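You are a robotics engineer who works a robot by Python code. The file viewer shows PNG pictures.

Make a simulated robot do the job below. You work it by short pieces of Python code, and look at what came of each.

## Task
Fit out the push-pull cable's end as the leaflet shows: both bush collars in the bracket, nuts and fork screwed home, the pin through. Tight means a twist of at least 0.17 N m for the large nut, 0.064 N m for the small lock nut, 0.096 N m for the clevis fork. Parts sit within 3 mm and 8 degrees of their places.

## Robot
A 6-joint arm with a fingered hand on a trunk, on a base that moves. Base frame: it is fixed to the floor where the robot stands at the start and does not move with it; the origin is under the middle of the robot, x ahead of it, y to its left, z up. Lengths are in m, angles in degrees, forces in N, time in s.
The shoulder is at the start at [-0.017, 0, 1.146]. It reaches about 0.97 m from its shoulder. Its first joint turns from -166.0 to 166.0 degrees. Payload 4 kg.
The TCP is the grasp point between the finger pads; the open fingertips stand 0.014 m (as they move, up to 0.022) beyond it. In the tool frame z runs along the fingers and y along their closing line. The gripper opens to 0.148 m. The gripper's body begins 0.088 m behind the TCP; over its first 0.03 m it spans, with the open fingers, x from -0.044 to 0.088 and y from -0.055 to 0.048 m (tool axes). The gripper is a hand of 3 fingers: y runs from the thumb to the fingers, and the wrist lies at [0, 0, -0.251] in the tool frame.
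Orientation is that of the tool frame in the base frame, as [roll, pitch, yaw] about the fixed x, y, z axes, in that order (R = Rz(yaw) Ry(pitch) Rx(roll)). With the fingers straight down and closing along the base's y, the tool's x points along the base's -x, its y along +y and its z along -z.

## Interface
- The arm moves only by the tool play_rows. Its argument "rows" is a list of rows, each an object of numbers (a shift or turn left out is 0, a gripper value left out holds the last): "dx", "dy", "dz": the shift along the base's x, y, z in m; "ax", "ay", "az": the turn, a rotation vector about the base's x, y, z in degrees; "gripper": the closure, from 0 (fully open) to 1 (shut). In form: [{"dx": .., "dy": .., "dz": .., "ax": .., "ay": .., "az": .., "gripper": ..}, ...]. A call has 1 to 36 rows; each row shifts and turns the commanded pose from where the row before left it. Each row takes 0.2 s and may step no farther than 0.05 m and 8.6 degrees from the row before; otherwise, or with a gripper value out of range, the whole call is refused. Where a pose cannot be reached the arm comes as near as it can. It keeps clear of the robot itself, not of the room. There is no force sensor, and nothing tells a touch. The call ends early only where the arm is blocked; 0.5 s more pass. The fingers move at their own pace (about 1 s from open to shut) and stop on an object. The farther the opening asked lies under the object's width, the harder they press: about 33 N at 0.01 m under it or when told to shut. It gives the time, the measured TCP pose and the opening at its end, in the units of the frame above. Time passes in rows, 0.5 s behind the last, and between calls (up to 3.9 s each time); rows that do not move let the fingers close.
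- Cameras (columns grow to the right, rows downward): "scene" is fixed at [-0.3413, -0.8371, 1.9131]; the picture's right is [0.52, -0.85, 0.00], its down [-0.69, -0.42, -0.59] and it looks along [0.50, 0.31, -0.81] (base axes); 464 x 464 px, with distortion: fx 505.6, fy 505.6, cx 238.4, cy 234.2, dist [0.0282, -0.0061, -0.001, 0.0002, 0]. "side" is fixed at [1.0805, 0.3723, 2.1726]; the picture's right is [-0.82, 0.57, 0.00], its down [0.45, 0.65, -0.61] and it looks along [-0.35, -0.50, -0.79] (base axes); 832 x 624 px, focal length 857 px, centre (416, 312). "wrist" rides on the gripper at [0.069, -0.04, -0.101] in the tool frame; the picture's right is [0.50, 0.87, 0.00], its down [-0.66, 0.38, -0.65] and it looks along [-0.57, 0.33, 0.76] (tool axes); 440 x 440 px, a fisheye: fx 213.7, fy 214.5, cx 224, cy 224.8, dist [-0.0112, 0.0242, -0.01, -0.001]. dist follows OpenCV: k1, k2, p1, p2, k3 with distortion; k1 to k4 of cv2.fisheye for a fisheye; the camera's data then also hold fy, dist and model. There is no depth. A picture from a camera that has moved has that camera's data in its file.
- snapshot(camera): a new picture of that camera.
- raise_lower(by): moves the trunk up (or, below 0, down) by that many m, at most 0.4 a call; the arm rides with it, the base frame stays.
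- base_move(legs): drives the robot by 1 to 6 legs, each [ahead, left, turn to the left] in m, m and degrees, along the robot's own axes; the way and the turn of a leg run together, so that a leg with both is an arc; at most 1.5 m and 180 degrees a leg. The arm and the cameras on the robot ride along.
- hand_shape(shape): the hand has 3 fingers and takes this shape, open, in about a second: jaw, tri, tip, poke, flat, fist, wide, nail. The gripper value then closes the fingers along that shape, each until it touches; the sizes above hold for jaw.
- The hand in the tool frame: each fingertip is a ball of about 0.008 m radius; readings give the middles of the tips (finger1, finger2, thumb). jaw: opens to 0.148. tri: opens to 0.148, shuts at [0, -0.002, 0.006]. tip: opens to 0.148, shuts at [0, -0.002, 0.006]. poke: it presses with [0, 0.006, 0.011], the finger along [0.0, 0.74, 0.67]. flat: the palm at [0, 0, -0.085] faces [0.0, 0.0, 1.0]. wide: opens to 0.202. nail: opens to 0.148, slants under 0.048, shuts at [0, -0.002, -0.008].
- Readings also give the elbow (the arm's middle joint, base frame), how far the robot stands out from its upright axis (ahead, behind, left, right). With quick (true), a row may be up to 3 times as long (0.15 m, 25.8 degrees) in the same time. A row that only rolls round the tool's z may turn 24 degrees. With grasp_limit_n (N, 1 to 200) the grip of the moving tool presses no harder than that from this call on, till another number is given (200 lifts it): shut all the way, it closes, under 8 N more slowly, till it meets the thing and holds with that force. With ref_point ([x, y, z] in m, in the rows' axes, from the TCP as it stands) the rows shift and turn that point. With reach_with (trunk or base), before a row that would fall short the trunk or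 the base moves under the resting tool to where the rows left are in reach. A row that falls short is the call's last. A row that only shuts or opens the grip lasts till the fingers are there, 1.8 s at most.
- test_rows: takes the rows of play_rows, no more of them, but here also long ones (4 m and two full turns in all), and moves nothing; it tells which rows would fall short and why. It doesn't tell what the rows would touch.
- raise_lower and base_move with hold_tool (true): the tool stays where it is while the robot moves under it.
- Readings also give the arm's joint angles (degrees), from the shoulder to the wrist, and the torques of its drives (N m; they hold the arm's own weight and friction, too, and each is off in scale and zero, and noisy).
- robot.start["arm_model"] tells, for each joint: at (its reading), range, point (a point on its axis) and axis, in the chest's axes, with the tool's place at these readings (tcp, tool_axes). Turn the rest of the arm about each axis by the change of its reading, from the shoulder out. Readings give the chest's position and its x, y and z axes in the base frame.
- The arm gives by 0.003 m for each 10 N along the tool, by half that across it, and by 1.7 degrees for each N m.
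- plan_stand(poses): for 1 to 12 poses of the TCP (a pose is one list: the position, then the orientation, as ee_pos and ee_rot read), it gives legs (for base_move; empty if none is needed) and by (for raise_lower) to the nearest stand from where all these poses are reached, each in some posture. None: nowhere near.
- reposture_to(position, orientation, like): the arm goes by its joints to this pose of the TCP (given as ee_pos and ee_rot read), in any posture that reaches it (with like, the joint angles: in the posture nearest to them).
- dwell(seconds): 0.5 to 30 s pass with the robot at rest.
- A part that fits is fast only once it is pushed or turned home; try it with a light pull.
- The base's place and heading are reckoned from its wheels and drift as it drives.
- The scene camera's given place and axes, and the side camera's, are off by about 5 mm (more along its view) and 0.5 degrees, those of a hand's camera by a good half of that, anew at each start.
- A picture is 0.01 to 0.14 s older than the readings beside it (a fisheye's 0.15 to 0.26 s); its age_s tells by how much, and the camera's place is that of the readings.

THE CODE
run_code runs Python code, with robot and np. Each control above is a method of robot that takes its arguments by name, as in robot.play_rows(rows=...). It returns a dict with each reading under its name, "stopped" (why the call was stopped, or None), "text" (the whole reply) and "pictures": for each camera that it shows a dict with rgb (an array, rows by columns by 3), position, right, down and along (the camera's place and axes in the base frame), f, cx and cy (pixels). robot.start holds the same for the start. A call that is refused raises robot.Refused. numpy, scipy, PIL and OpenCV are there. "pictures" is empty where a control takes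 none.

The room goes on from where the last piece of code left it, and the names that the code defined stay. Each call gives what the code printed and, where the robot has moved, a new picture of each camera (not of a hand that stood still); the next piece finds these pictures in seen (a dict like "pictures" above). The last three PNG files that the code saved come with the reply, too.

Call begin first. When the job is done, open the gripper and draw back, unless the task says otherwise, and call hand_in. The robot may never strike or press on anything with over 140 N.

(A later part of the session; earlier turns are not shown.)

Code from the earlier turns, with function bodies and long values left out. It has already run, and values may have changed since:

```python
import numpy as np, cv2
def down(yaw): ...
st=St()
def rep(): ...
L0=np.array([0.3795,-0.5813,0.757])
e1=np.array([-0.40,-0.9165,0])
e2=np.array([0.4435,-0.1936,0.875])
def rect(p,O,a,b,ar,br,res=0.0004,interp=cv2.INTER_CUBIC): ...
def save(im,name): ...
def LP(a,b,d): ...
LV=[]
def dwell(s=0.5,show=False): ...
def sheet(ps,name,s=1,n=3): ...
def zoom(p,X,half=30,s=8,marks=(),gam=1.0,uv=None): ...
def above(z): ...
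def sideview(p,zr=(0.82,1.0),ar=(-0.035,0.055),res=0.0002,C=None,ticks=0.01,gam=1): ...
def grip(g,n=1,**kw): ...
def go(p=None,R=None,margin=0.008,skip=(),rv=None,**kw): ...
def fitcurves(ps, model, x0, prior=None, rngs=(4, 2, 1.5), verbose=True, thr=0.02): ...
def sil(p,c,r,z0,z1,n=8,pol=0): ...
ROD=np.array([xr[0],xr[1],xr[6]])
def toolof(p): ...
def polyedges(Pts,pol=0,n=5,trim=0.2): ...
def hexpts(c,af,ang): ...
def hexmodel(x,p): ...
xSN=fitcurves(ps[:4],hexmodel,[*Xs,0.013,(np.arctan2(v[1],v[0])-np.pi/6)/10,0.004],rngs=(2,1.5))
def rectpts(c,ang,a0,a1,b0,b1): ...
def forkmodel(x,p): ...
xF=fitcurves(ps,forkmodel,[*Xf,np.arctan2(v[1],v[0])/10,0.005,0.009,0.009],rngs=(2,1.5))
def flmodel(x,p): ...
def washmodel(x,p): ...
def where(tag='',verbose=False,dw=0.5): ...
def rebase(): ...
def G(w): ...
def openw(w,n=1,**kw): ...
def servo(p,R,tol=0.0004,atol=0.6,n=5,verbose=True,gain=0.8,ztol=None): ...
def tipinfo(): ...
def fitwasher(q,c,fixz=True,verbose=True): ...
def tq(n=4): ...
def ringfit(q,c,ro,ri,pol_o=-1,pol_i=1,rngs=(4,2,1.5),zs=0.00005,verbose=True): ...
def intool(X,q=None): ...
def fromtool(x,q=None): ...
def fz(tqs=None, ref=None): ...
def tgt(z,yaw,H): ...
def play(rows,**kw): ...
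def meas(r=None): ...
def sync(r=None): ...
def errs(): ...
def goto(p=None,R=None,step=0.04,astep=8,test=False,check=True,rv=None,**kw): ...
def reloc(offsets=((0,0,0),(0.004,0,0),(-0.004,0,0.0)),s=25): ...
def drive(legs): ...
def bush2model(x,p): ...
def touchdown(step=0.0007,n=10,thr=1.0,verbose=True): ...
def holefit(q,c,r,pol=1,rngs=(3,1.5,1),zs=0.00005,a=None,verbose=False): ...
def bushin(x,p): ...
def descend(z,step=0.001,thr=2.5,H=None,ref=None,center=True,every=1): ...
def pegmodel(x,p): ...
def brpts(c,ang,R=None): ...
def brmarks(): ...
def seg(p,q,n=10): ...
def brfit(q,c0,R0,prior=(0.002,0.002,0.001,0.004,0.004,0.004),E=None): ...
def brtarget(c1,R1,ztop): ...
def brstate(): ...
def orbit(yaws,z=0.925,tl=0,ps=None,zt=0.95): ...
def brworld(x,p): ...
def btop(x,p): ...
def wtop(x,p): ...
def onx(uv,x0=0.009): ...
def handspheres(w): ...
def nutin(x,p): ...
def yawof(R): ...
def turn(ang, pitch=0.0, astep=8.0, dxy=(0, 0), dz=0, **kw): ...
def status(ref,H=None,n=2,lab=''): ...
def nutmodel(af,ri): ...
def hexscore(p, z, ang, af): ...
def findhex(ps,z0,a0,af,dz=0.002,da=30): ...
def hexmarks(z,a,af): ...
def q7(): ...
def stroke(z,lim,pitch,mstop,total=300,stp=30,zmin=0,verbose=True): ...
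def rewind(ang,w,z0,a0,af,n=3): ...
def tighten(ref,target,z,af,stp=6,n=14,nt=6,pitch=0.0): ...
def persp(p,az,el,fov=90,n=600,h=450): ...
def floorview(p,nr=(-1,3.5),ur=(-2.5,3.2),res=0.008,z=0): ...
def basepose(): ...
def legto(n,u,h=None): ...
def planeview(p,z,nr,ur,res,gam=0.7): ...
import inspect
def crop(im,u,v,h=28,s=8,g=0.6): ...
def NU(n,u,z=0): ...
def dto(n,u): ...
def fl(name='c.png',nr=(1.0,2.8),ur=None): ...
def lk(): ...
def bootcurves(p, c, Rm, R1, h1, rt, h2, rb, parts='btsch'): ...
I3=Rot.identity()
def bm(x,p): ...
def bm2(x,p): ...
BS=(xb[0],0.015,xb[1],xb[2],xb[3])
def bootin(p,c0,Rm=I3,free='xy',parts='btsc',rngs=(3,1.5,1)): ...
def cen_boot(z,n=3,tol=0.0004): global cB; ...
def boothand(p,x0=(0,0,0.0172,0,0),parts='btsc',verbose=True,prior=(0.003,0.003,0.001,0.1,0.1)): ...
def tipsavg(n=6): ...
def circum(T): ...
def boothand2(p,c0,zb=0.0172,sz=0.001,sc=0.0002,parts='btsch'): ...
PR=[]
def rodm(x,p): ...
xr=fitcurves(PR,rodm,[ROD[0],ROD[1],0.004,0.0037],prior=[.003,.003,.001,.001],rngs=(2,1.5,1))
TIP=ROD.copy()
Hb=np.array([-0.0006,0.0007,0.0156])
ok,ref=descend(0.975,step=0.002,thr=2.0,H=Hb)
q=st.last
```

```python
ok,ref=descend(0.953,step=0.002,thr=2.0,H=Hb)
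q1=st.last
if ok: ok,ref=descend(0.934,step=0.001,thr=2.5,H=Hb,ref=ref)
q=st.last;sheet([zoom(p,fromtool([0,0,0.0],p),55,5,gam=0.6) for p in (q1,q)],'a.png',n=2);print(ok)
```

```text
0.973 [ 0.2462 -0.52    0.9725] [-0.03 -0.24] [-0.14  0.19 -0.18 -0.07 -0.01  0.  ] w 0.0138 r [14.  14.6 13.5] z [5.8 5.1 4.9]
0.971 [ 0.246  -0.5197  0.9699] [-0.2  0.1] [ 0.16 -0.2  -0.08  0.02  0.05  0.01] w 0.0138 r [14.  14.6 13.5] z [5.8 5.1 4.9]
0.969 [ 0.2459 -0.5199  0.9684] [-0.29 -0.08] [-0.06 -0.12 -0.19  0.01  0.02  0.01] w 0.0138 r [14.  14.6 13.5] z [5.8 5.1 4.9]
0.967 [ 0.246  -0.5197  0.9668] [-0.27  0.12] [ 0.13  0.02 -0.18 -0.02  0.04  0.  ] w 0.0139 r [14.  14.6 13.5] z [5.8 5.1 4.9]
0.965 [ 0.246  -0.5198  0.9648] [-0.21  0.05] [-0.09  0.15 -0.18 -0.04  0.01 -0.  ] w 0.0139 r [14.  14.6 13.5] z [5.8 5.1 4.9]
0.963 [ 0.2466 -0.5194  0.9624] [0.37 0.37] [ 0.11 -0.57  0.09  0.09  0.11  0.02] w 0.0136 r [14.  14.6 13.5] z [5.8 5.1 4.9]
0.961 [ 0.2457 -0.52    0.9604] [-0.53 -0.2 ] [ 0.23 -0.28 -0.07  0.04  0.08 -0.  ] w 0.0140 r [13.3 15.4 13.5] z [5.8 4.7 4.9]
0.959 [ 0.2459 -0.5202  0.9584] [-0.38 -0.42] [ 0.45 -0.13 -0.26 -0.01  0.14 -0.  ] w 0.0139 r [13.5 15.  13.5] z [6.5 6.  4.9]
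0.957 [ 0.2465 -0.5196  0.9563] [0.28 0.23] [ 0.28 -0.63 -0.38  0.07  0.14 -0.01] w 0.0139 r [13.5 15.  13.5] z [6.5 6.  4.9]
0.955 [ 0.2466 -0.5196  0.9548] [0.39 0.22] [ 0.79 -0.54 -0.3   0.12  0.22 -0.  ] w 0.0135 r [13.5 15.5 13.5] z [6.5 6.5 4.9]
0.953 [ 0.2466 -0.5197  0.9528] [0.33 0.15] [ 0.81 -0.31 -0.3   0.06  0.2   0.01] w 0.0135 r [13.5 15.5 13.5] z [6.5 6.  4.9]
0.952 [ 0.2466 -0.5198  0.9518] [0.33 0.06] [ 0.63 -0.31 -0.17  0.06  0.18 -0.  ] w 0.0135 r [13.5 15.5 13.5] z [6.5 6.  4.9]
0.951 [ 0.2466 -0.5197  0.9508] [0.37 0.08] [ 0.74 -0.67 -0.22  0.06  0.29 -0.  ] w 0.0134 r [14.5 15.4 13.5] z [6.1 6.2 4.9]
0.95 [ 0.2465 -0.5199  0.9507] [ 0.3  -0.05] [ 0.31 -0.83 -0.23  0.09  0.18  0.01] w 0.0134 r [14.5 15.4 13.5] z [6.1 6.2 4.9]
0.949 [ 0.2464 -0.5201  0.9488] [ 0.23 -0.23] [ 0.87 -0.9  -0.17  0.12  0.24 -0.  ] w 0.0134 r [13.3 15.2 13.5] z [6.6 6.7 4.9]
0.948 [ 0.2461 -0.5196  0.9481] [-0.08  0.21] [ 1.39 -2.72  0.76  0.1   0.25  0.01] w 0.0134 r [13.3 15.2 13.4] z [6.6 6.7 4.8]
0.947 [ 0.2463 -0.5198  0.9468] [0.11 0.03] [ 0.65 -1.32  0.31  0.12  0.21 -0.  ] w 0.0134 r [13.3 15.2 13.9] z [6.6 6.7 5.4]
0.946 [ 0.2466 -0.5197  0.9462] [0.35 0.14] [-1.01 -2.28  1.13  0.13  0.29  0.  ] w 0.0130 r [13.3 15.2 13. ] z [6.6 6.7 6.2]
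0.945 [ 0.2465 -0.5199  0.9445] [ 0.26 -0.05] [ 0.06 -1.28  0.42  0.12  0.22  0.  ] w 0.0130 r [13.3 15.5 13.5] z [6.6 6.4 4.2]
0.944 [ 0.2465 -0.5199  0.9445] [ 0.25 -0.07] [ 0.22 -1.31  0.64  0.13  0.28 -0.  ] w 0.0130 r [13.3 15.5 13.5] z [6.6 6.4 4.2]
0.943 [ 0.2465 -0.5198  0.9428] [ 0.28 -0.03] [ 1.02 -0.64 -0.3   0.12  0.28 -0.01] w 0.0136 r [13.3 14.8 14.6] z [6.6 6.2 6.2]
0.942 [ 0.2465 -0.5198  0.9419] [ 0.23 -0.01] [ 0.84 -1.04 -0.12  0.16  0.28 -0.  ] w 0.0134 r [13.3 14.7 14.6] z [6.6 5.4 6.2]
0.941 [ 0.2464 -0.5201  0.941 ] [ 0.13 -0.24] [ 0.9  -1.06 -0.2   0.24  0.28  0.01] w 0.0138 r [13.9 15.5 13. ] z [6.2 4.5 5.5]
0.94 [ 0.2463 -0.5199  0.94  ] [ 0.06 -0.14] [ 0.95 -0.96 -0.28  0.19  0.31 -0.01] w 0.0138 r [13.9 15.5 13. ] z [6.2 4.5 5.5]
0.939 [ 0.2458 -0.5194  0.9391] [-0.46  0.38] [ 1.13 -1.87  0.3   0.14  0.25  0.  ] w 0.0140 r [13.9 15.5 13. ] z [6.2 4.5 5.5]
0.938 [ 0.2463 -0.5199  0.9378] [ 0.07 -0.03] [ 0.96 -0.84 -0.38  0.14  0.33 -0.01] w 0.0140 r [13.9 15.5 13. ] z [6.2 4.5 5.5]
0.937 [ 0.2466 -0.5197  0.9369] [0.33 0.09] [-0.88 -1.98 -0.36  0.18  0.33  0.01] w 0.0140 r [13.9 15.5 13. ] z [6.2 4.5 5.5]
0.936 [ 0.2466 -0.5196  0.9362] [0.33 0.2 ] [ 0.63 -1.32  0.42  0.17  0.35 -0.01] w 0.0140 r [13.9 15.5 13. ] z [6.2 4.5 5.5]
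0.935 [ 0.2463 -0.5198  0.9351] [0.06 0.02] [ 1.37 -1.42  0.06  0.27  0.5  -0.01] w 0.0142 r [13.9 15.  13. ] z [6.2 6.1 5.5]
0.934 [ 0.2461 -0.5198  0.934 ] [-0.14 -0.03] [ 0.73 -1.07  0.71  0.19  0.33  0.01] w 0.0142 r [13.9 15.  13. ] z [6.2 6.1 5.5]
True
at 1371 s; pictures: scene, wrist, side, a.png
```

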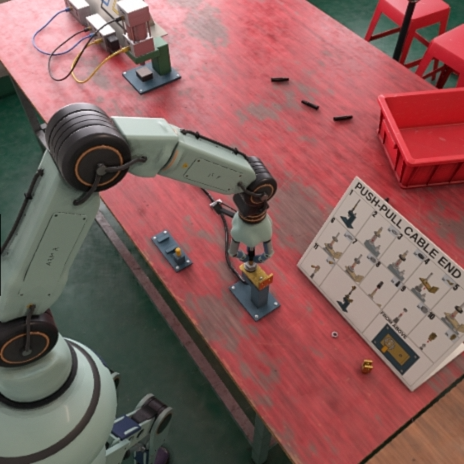

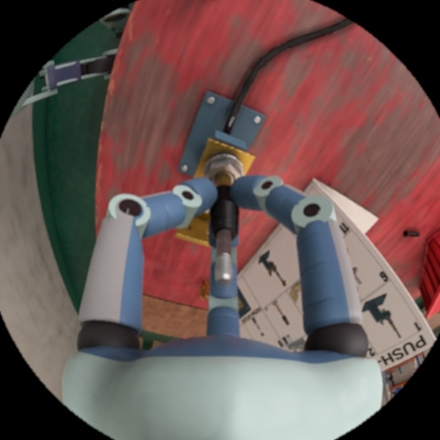

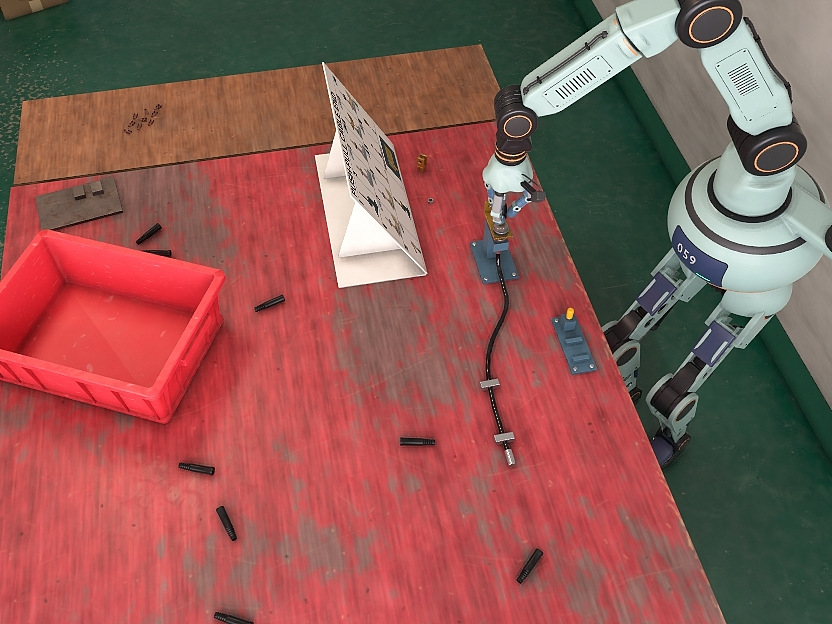

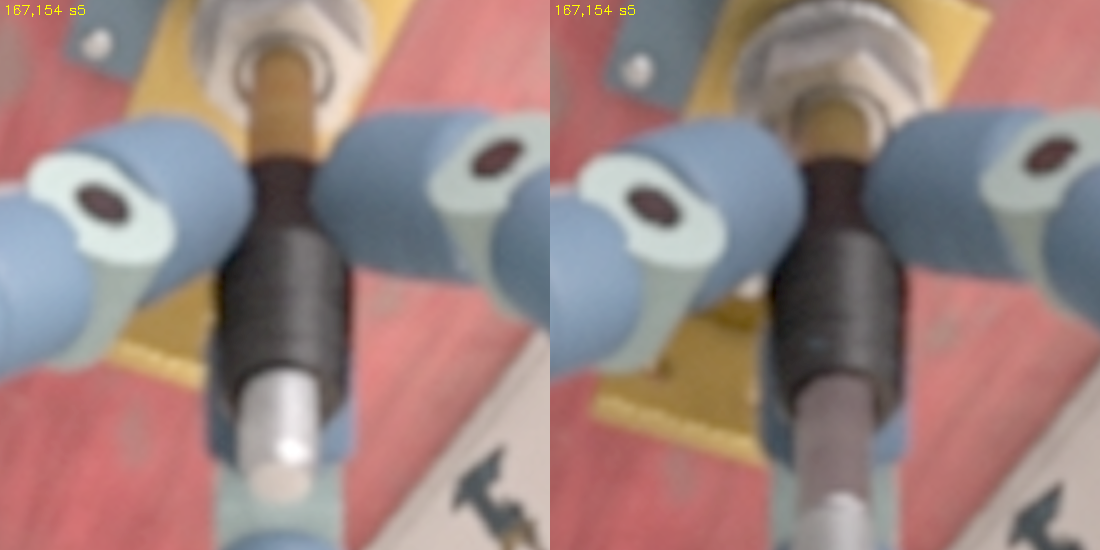

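```python
ok,ref=descend(0.926,step=0.0008,thr=3.5,H=Hb,ref=ref)
q=st.last;b,Rt,mk=boothand2(q,(-0.0006,0.0008),parts='bc',sz=0.005)
sheet([zoom(p,fromtool([0,0,0.0],p),55,5,gam=0.6,marks=mk) for p in (q1,q)],'a.png',n=2);print(ok)
```

```text
0.9332 [ 0.246  -0.5199  0.9341] [-0.26 -0.13] [ 0.86 -1.23  2.77  0.11  0.25 -0.01] w 0.0149 r [13.9 14.5 13.5] z [6.2 5.  5.6]
0.9324 [ 0.2466 -0.52    0.9339] [ 0.34 -0.18] [-0.37 -2.08  4.23  0.16  0.35  0.02] w 0.0149 r [12.8 14.5 13.5] z [4.6 5.  5.6]
fit [-0.0006  0.0008  0.0141  0.0398  0.0782] med 0.15 n 24
 bottom [0.     0.0005 0.0141] top [-0.0027  0.0019 -0.021 ] tilt [2.3 4.5]
False
at 1374 s; pictures: scene, wrist, side, a.png
```

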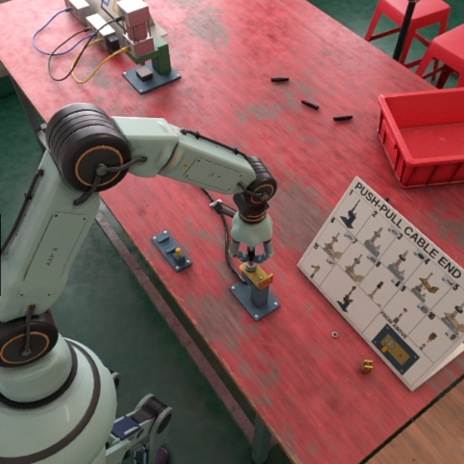

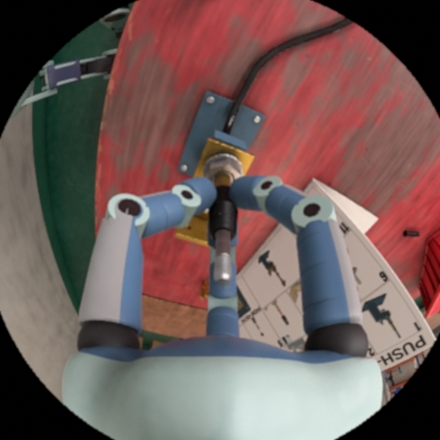

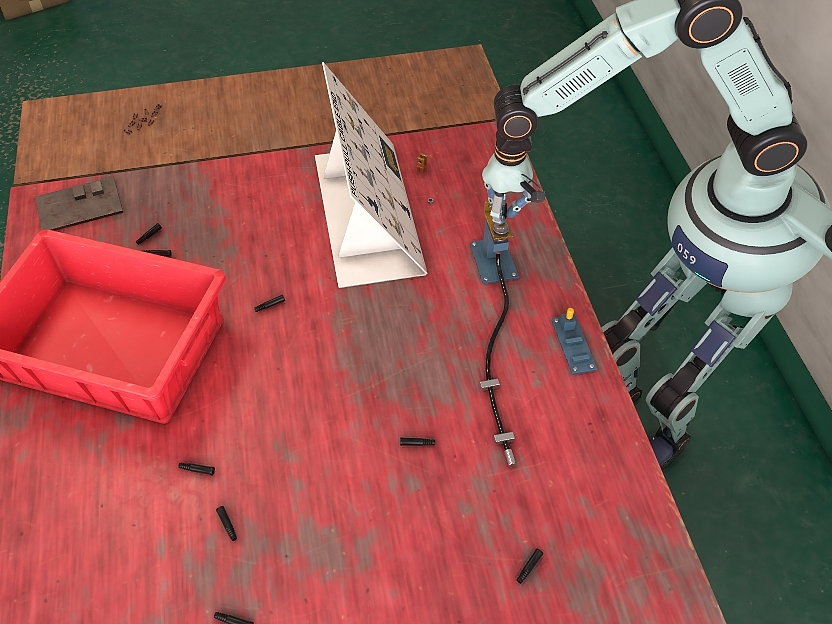

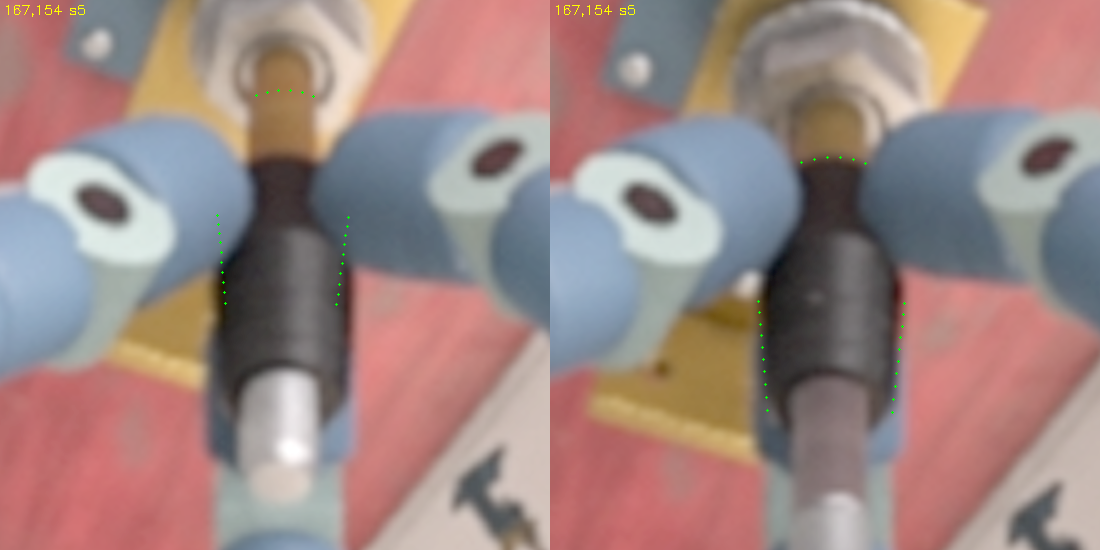

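```python
play([dict(dz=0.0012)]);grip(1.0,grasp_limit_n=20);F,M=status(ref,lab='grip20')
for i in range(8):
    play([dict(dz=-0.0008)]);F,M=status(ref,lab=str(i))
    if F[2]>12: break
q=st.last;b,Rt,mk=boothand2(q,(-0.0006,0.0008),parts='bc',sz=0.005)
sheet([zoom(p,fromtool([0,0,0.0],p),55,5,gam=0.6) for p in (q,)],'a.png',n=1)
```

```text
grip20 q7 -2.7 yaw 59.7/60.0 cmdz 0.9336 z 0.9343 xy [-0.6  0.8] F [ 0.3 -0.8  2.8] M7 0.020 w 0.0147 r [13.6 14.5 13.6] z [5.6 5.  4.8]
0 q7 -2.7 yaw 59.7/60.0 cmdz 0.9328 z 0.9343 xy [-0.5  0.7] F [-0.1 -0.8  2.8] M7 0.015 w 0.0147 r [13.6 14.5 13.6] z [5.6 5.  4.8]
1 q7 -2.6 yaw 59.7/60.0 cmdz 0.9320 z 0.9342 xy [-0.3  0.6] F [-1.7  0.1  4.6] M7 0.010 w 0.0146 r [13.4 14.5 13.6] z [4.9 5.  4.8]
2 q7 -2.7 yaw 59.7/60.0 cmdz 0.9312 z 0.9339 xy [-0.5  0.7] F [ 0.4 -0.7  6.5] M7 0.020 w 0.0149 r [13.7 14.5 13.6] z [4.9 5.  4.8]
3 q7 -2.7 yaw 59.7/60.0 cmdz 0.9304 z 0.9338 xy [-0.5  0.7] F [ 0.4 -0.5  9. ] M7 0.010 w 0.0150 r [13.7 14.1 13.6] z [4.9 5.2 4.8]
4 q7 -2.6 yaw 59.7/60.0 cmdz 0.9296 z 0.9337 xy [-0.5  0.8] F [-1.3 -1.9  9.3] M7 0.000 w 0.0150 r [13.7 14.4 13.6] z [4.9 4.8 4.8]
5 q7 -2.7 yaw 59.7/60.0 cmdz 0.9288 z 0.9335 xy [-0.7  0.7] F [-0.2 -0.6 11.6] M7 0.015 w 0.0155 r [13.7 14.1 13.6] z [4.9 5.2 4.8]
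6 q7 -2.7 yaw 59.7/60.0 cmdz 0.9280 z 0.9335 xy [-0.7  0.6] F [-0.3 -0.7 11.6] M7 0.015 w 0.0155 r [13.7 14.1 13.6] z [4.9 5.2 4.8]
7 q7 -3.0 yaw 59.7/60.0 cmdz 0.9272 z 0.9332 xy [-0.7  0.4] F [-0.3 -1.  13.8] M7 0.010 w 0.0155 r [13.7 14.1 13.6] z [4.9 5.2 4.8]
fit [-0.0006  0.0008  0.0134 -0.006  -0.0894] med 0.23 n 25
 bottom [-0.0012  0.0009  0.0133] top [ 0.0019  0.0007 -0.0217] tilt [-0.3 -5.1]
at 1390 s; pictures: scene, wrist, side, a.png
```

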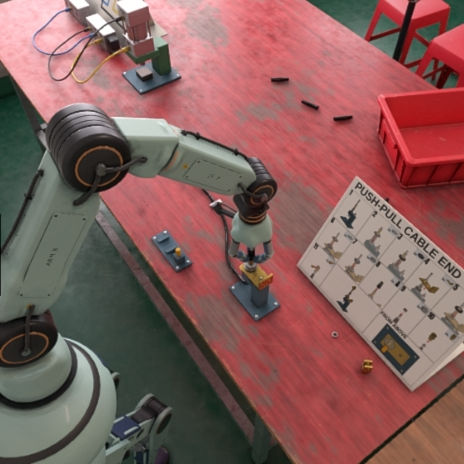

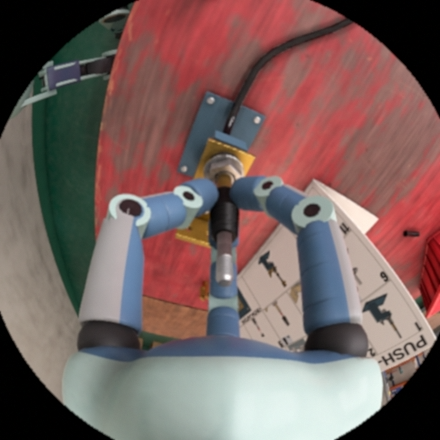

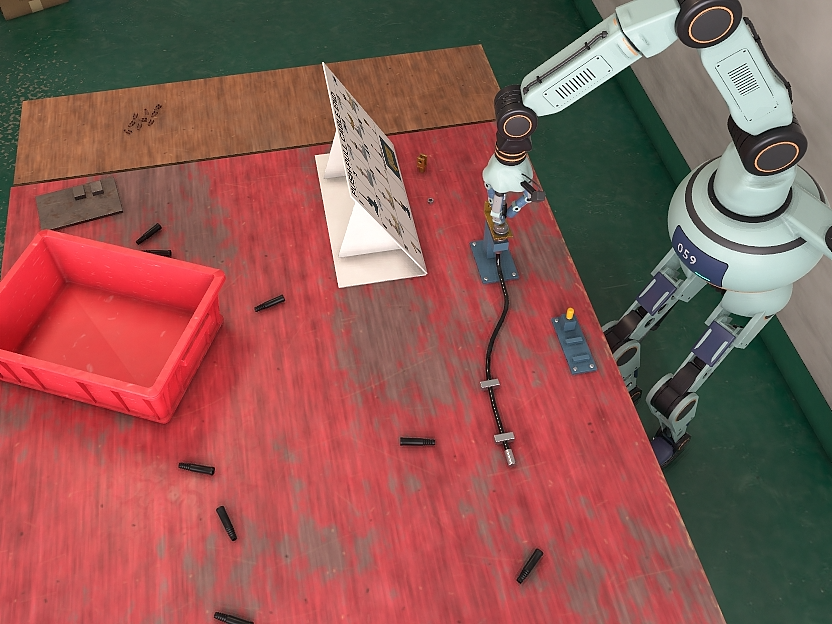

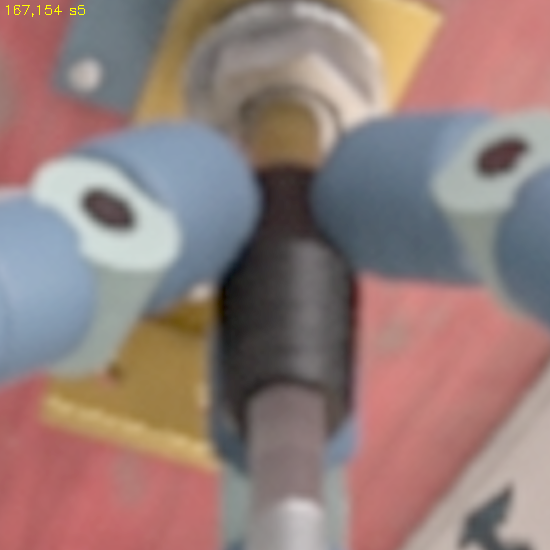

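```python
play([dict(dz=0.003),dict(dz=0.003)]);F,M=status(ref,lab='relax')
openw(0.05,2);dwell(0.5);openw(0.10,2)
rebase()
go(above(0.945),down(60))
PQ=[]
for y in (60,150,-30):
    go(above(0.945),down(y),rv=np.array([0,0,y-yawof(st.R)]));where();PQ.append(st.last)
xq=fitcurves(PQ,lambda x,p:bootcurves(p,x[:3],I3,*BS,parts='bsc'),[ROD[0],ROD[1],0.919])
sheet([sideview(p,zr=(0.86,1.0),ar=(-0.03,0.03),res=0.0002,gam=0.7) for p in PQ],'a.png',n=3)
sheet([zoom(p,above(0.94),60,4,gam=0.7,marks=[c[0] for c in bootcurves(p,xq,I3,*BS,parts='bsct')]) for p in PQ],'b.png',n=3)
```

```text
relax q7 -2.9 yaw 59.7/60.0 cmdz 0.9332 z 0.9341 xy [-0.5  0.5] F [-1.2 -2.5  2.9] M7 0.005 w 0.0154 r [13.7 14.8 13.6] z [4.9 4.8 4.8]
fit [ 0.2467 -0.521   0.9208] med 0.4 n 142
at 1406 s; pictures: scene, wrist, side, a.png, b.png
```

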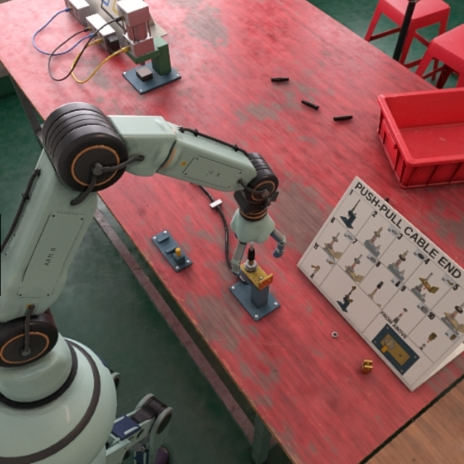

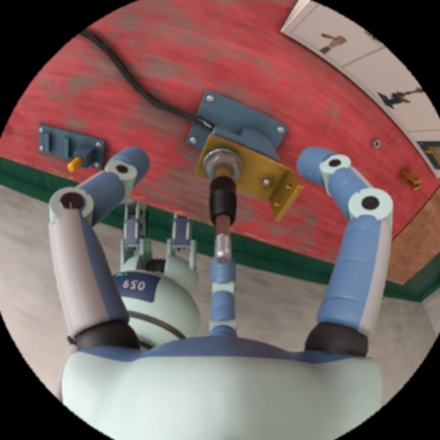

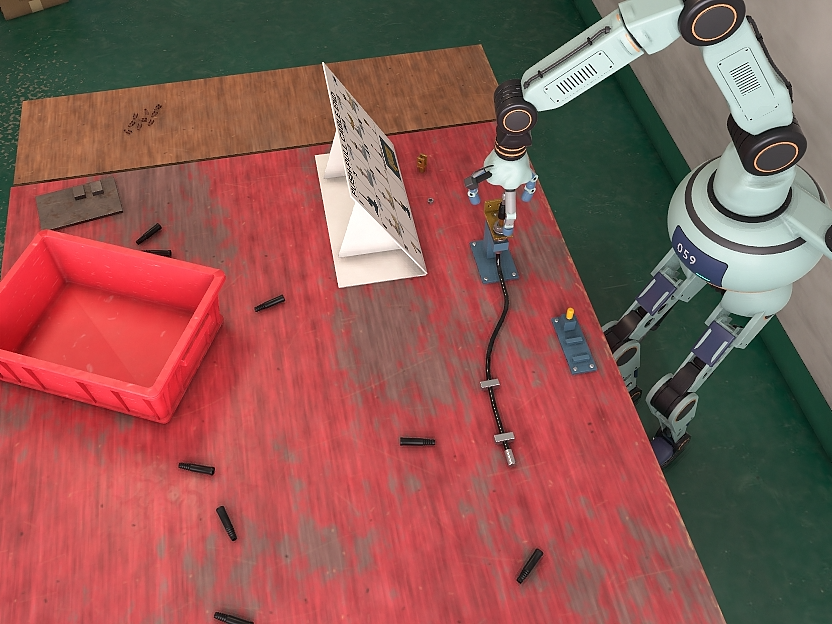

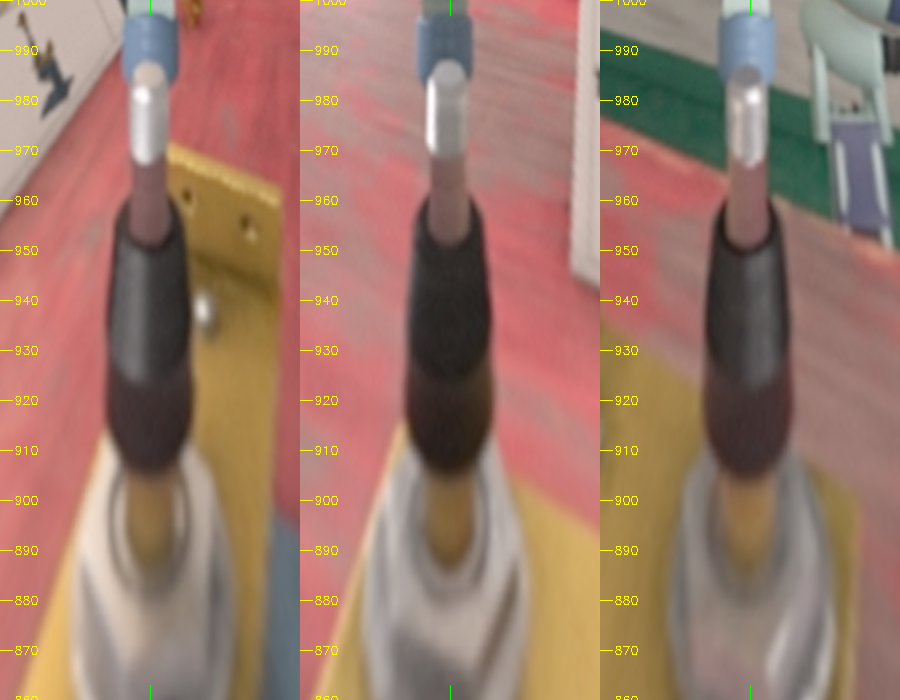

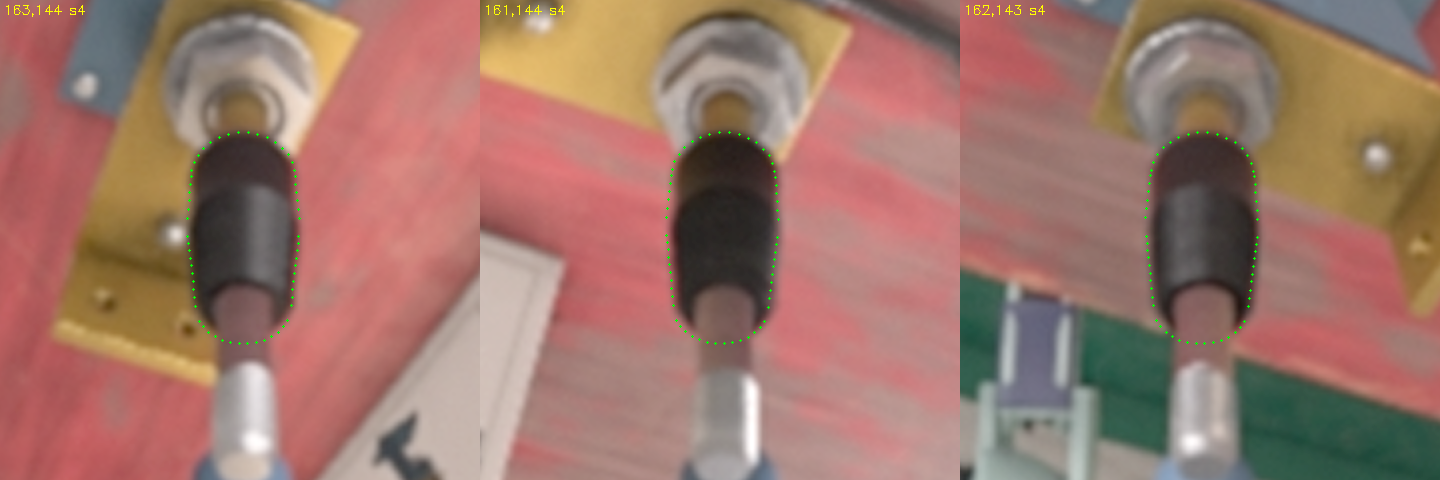

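```python
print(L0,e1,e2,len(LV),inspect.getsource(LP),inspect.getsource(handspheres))
for i,p in enumerate(LV):
    Q=p['position']-L0;print(i,round(Q@e1,3),round(Q@e2,3),round(Q@np.cross(e1,e2),3))
ims=[rect(p,L0,e1,e2,(0,0.42),(0,0.3),0.001) for p in LV]
sheet(ims,'a.png',n=3)
```

```text
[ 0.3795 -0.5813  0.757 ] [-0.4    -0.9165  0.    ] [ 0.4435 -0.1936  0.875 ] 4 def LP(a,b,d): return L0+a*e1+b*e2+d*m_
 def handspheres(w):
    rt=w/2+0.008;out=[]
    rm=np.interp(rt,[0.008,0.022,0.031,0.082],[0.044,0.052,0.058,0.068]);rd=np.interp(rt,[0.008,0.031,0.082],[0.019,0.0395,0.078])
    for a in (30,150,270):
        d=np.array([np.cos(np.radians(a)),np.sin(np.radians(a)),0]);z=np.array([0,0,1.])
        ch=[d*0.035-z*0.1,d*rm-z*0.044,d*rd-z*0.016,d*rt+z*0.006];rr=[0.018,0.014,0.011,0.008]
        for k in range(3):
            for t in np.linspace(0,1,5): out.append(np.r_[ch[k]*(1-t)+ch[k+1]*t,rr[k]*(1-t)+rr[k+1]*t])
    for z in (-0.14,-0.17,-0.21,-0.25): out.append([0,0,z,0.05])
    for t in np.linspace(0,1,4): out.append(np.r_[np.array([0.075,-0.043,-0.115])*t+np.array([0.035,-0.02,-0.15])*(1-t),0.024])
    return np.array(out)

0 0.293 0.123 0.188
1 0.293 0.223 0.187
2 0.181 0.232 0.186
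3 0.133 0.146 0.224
at 1406 s; pictures: a.png
```

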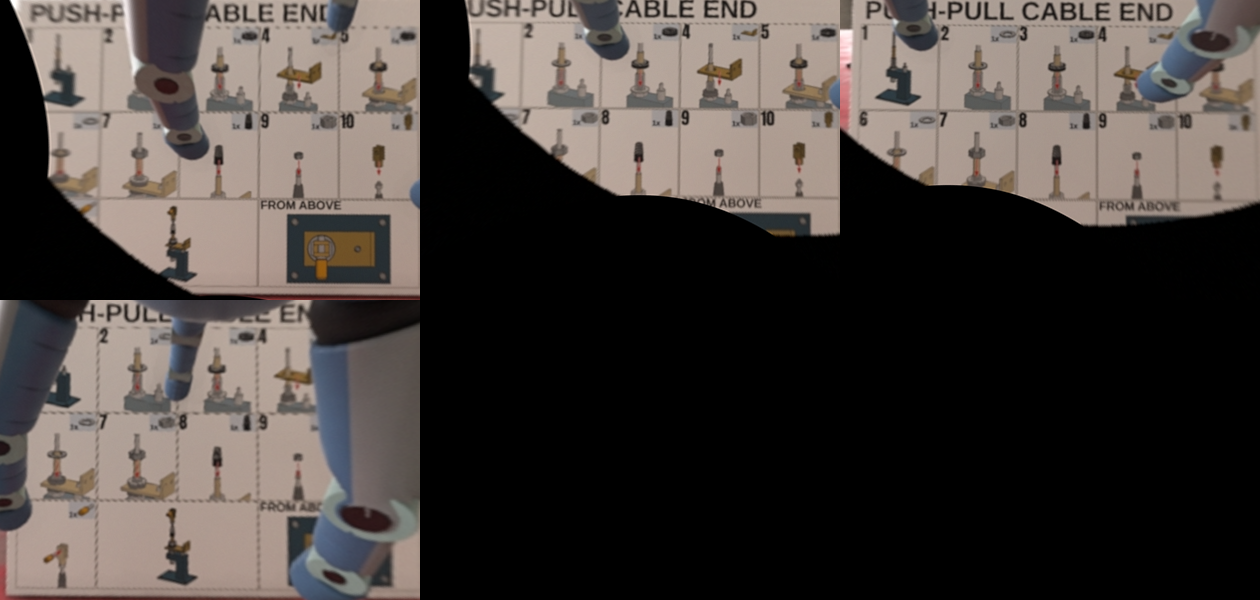

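```python
def lv(p,a,b,res=0.00016): 
    im=rect(p,L0,e1,e2,a,b,res);return (255*np.clip(im/255.*1.35,0,1)**0.85).astype(np.uint8)
save(np.hstack([lv(LV[3],(0.02,0.10),(0.01,0.10)),lv(LV[0],(0.145,0.21),(0.01,0.10)),lv(LV[3],(0.145,0.21),(0.01,0.10))]),'a.png')
save(np.hstack([lv(LV[0],(0.26,0.42),(0.10,0.19)),lv(LV[1],(0.19,0.25),(0.10,0.19))]),'b.png')
save(lv(LV[0],(0.27,0.41),(0.01,0.10)),'c.png')
```

```text
at 1406 s; pictures: a.png, b.png, c.png
```

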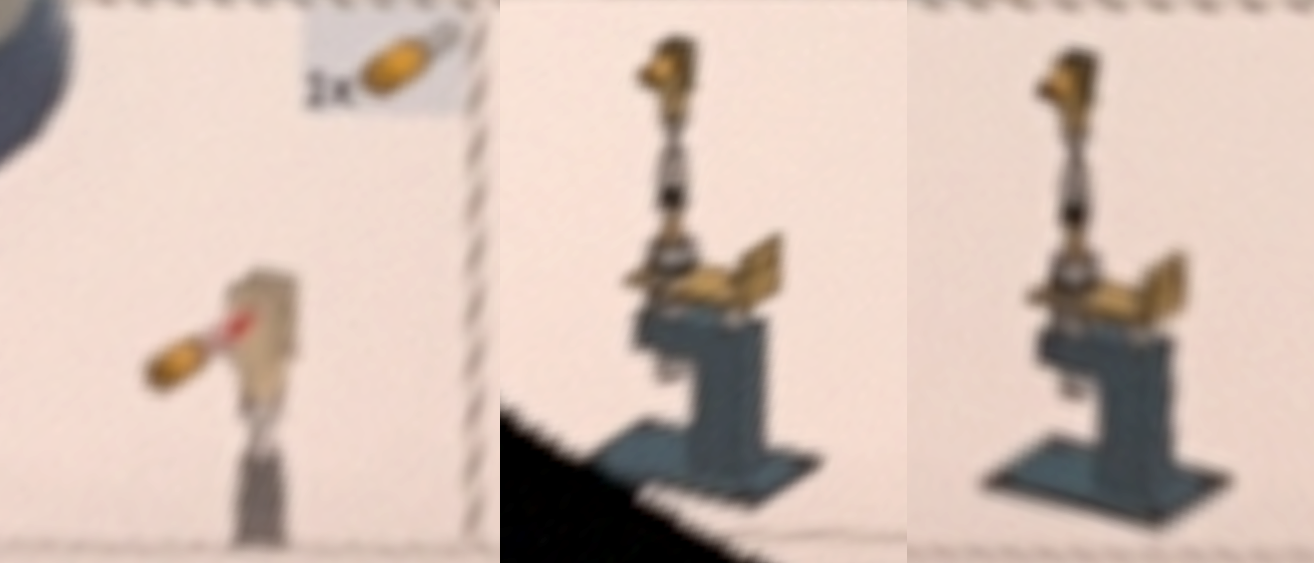

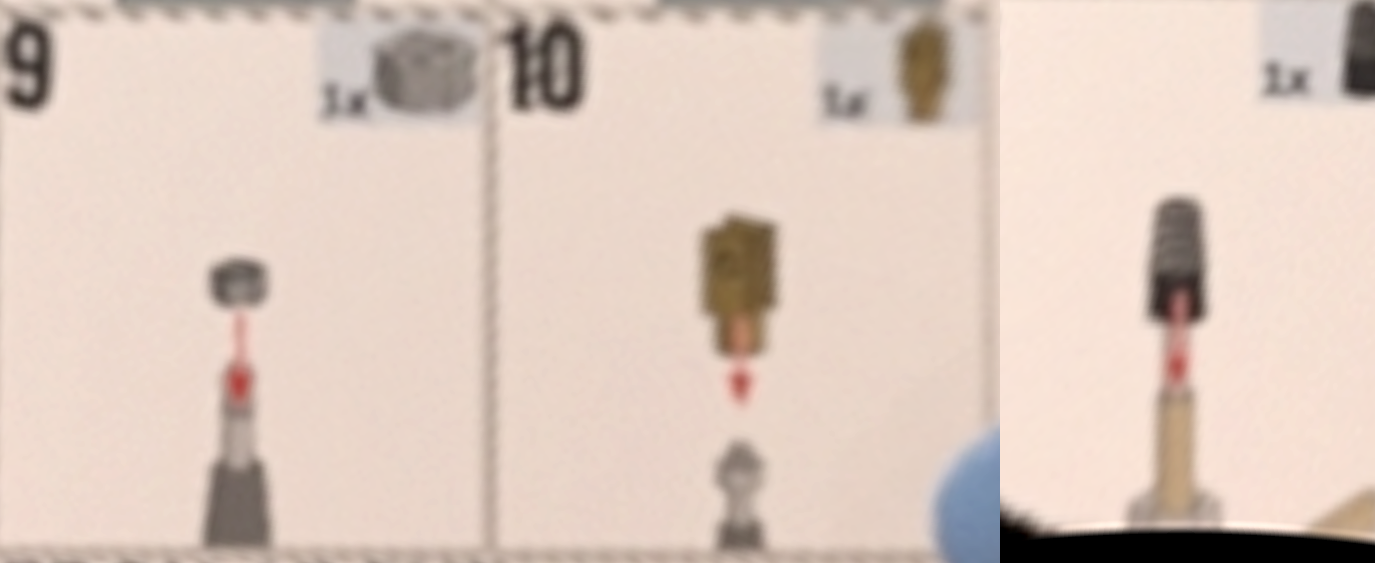

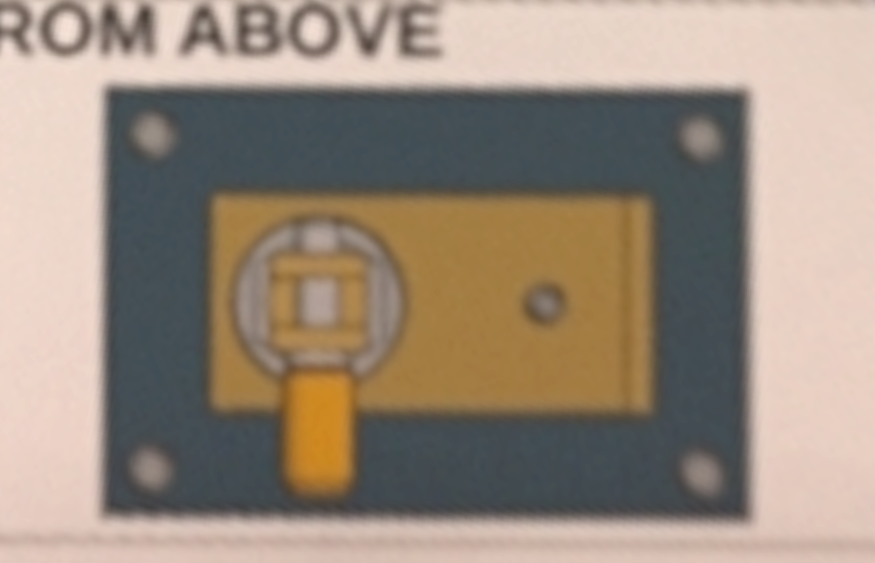

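```python
print(xSN,xF);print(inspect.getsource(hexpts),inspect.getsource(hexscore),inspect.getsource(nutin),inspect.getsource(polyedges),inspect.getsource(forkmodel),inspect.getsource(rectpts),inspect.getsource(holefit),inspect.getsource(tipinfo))
go(above(1.03),down(-30))
openw(0.045);
SN=np.array([xSN[0],xSN[1],0.7686])
go([SN[0]-0.02,SN[1],1.03],down(101.3),rv=np.array([0,0,131.3]))
go([SN[0],SN[1],0.82],down(101.3))
PS=[]
for y in (101.3,161.3,221.3):
    go([SN[0],SN[1],0.795],down(y));where();PS.append(st.last);print(toolof(st.last)[0],st.last['n'])
xs=fitcurves(PS,hexmodel,xSN,rngs=(2,1.5,1))
sheet([zoom(p,SN,25,9,marks=[c[0] for c in hexmodel(xs,p)]) for p in PS],'a.png',n=3);rep()
```

```text
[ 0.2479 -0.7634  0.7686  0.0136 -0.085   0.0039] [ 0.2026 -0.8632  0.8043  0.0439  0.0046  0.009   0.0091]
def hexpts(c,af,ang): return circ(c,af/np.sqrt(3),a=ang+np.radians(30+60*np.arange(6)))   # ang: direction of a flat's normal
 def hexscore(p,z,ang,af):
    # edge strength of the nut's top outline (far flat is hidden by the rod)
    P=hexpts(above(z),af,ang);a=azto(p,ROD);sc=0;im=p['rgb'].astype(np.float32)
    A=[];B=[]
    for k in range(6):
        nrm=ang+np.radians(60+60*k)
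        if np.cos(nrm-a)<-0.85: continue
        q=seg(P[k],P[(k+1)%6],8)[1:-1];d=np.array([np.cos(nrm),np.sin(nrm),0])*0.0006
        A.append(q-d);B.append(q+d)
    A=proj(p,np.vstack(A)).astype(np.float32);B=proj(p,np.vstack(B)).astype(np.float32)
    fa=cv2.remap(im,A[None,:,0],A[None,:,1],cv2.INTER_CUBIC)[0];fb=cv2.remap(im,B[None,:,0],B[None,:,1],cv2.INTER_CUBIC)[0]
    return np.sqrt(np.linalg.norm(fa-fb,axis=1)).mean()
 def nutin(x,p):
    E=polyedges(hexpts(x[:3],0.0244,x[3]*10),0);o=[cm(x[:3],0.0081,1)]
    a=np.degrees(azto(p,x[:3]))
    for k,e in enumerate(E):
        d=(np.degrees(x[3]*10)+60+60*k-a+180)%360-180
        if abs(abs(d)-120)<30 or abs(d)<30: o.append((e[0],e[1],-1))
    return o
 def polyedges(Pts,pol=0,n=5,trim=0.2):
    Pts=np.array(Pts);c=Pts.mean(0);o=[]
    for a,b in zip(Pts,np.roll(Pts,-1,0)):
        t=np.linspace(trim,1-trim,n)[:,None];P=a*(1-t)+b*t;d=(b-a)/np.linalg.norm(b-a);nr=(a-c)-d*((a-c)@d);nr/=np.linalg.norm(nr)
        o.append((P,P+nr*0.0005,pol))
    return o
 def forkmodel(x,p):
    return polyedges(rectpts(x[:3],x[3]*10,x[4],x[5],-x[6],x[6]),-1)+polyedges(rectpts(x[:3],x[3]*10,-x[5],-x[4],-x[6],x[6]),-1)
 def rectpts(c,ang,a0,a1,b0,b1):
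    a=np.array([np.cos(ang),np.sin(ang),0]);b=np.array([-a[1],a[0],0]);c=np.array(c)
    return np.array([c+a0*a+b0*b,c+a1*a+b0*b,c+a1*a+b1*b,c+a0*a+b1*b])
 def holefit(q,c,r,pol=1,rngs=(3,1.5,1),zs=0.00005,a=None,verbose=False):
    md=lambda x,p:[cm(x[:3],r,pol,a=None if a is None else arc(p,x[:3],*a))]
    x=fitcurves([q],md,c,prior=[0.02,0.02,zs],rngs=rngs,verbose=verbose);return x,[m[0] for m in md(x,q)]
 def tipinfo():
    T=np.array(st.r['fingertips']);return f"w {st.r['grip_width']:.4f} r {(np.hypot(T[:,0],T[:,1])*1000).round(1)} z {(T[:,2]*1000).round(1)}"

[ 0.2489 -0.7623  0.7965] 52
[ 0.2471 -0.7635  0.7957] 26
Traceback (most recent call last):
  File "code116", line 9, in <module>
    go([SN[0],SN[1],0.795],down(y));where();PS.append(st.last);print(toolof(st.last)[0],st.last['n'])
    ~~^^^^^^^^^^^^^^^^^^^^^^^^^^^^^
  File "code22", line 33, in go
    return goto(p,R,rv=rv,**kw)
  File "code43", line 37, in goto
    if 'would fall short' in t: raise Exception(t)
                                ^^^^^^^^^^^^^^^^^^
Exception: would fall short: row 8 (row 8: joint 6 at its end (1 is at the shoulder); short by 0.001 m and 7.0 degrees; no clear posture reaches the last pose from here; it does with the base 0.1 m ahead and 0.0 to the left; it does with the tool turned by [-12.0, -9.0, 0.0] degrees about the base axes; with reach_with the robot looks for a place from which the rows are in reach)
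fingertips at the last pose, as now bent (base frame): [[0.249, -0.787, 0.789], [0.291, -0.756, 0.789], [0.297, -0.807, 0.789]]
at 1418 s; pictures: scene, wrist, side
```

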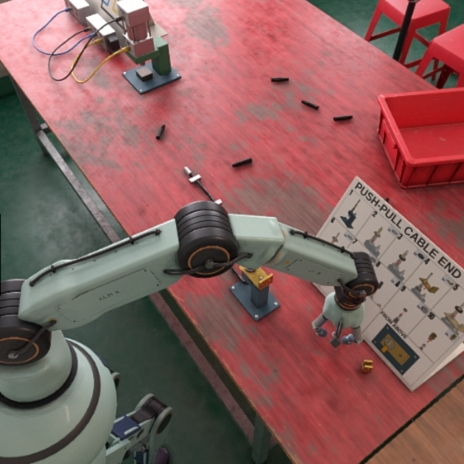

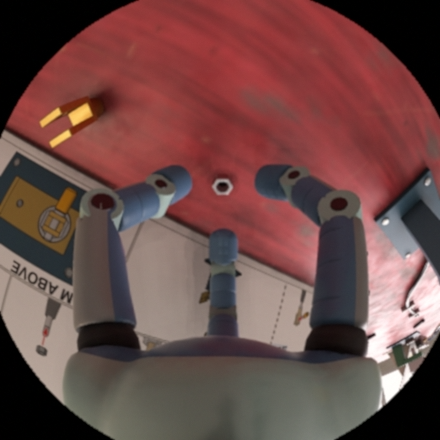

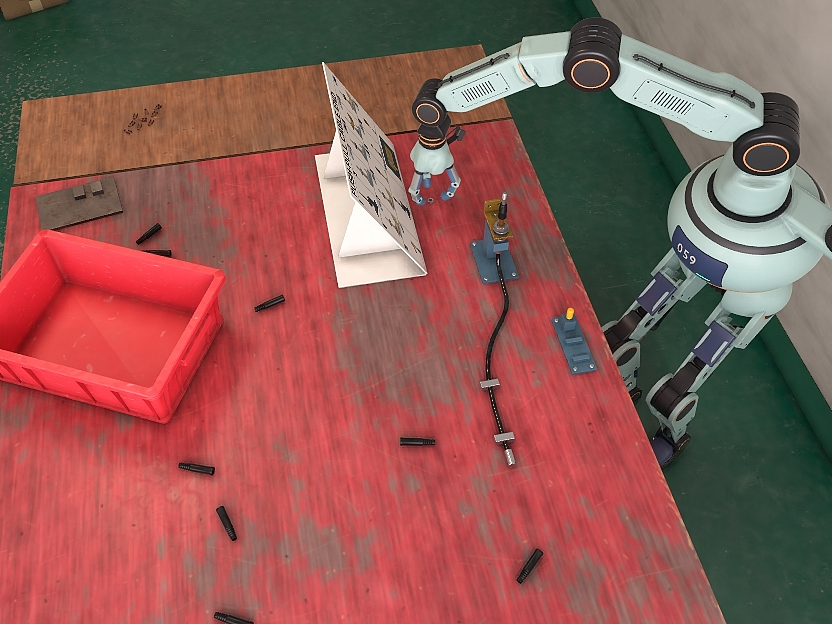

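```python
xs=fitcurves(PS,hexmodel,xSN,rngs=(2,1.5,1),prior=[.003,.003,.0003,.001,.02,.001])
for p in PS:
    x=fitcurves([p],lambda x,p:hexmodel(np.r_[x[:2],0.7686,xs[3],x[2],xs[5]],p),[xs[0],xs[1],xs[4]],rngs=(2,1.5,1));print(intool([x[0],x[1],0.7686],p),np.degrees(x[2]*10),yawof(toolof(p)[1]))
sheet([zoom(p,SN,25,9,marks=[c[0] for c in hexmodel(xs,p)]) for p in PS],'a.png',n=2);rep()
p=PS[-1];save(np.hstack([lv(p,(0.27,0.41),(0.01,0.10)),lv(p,(0.26,0.34),(0.10,0.19))]),'b.png')
```

```text
fit [ 0.2479 -0.7635  0.7688  0.0133 -0.0849  0.0041] med 0.19 n 162
fit [ 0.2477 -0.7635 -0.0851] med 0.1 n 78
[-0.0011 -0.0015  0.0279] -48.77926195324237 101.17906021357182
fit [ 0.2482 -0.7636 -0.0857] med 0.1 n 78
[-0.0009  0.0001  0.0271] -49.08569470040659 161.192092770871
t 1417.8 pos [0.2797, -0.7831, 0.7955] rot [179.7, 0.1, 156.2] w 0.0446 | cmd [ 0.2479 -0.7634  0.795 ] [180.    0.  161.3] 
  q [48.2, 56.5, 0.0, 64.0, 9.1, 53.7, -123.8] tq [2.85, -25.23, 0.1, -5.73, -0.02, 0.01, 0.07] tips [[0.0256, 0.0149, 0.0058], [-0.0258, 0.0154, 0.0053], [0.0002, -0.0301, 0.0064]]
at 1418 s; pictures: a.png, b.png
```

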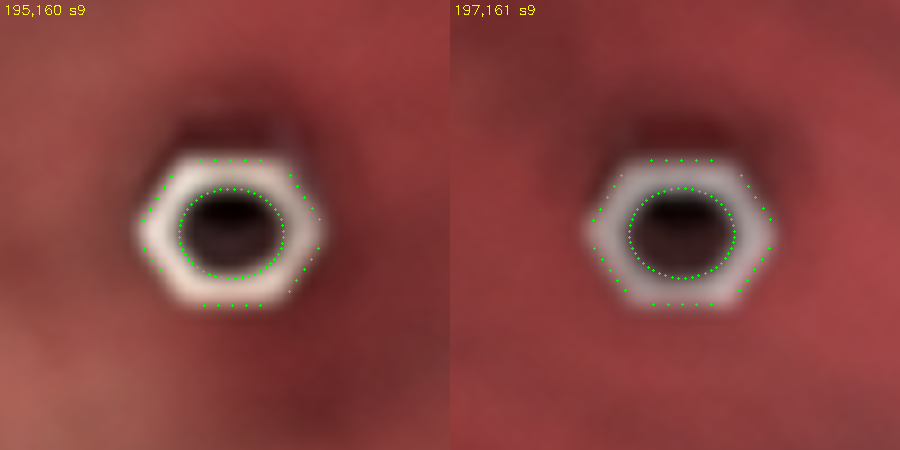

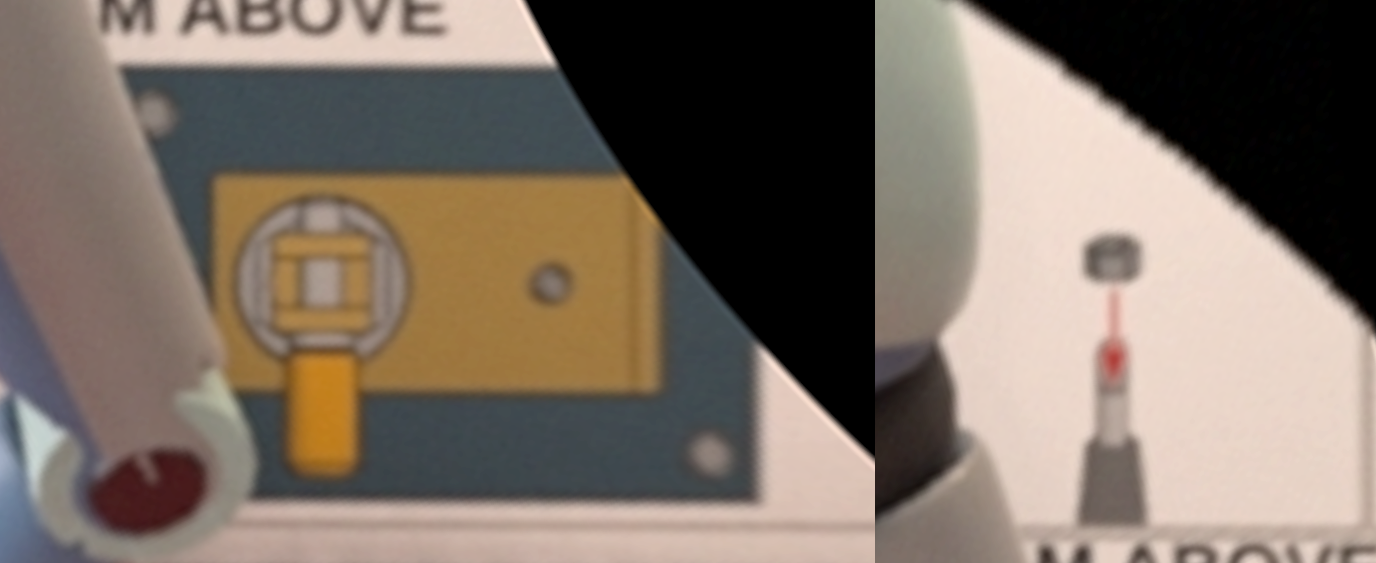

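```python
openw(0.024);dwell(1.0);print(tipinfo())
def snfit(p,x0=None,z=0.7688):
    x0=[xs[0],xs[1],xs[4]] if x0 is None else x0
    return fitcurves([p],lambda x,p:hexmodel(np.r_[x[:2],z,xs[3],x[2],xs[5]],p),x0,rngs=(3,1.5,1),verbose=False)
def cen_sn(n=3,tol=0.0003):
    for k in range(n+1):
        t,R=where();x=snfit(st.last);d=x[:2]-t[:2];print('off',(d*1000).round(2),'z',t[2].round(4),st.last['n'],R.as_euler('xyz',degrees=True).round(1))
        if np.hypot(*d)<tol or k==n: break
        play([dict(dx=0.8*d[0],dy=0.8*d[1])])
goto([st.p[0],st.p[1],0.778],step=0.006)
cen_sn()
t,ref=touchdown(0.0007,8,1.2)
cen_sn(0)
save(zoom(st.last,SN,50,7),'a.png');print(tipinfo())
```

```text
w 0.0244 r [19.3 20.4 19.7] z [6.6 6.2 5.8]
off [0.99 0.02] z 0.7783 22 [179.7   0.2 161.3]
off [0.59 0.92] z 0.7784 22 [179.6   0.1 161.1]
off [-0.34 -0.33] z 0.7785 22 [179.7   0.1 161.2]
off [-0.29 -0.26] z 0.7785 21 [179.7   0.1 161.2]
0.7773 [ 0.2482 -0.7631  0.7774] [ 0.13 -0.23 -0.04  0.06  0.05 -0.01]
0.7766 [ 0.2484 -0.7629  0.776 ] [ 0.15 -0.22 -0.01  0.06  0.05  0.  ]
0.7759 [ 0.2483 -0.7629  0.7759] [ 0.19 -0.23 -0.02  0.06  0.07 -0.01]
0.7752 [ 0.2483 -0.7632  0.7759] [-0.07  0.02  0.22 -0.02  0.02 -0.01]
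0.7745 [ 0.2482 -0.7635  0.776 ] [-0.3  -0.33  2.18 -0.02 -0.   -0.01]
off [ 0.   -0.15] z 0.7756 22 [179.8   0.2 161.1]
w 0.0250 r [19.3 20.4 19.3] z [6.6 6.2 5.8]
at 1433 s; pictures: scene, wrist, side, a.png
```

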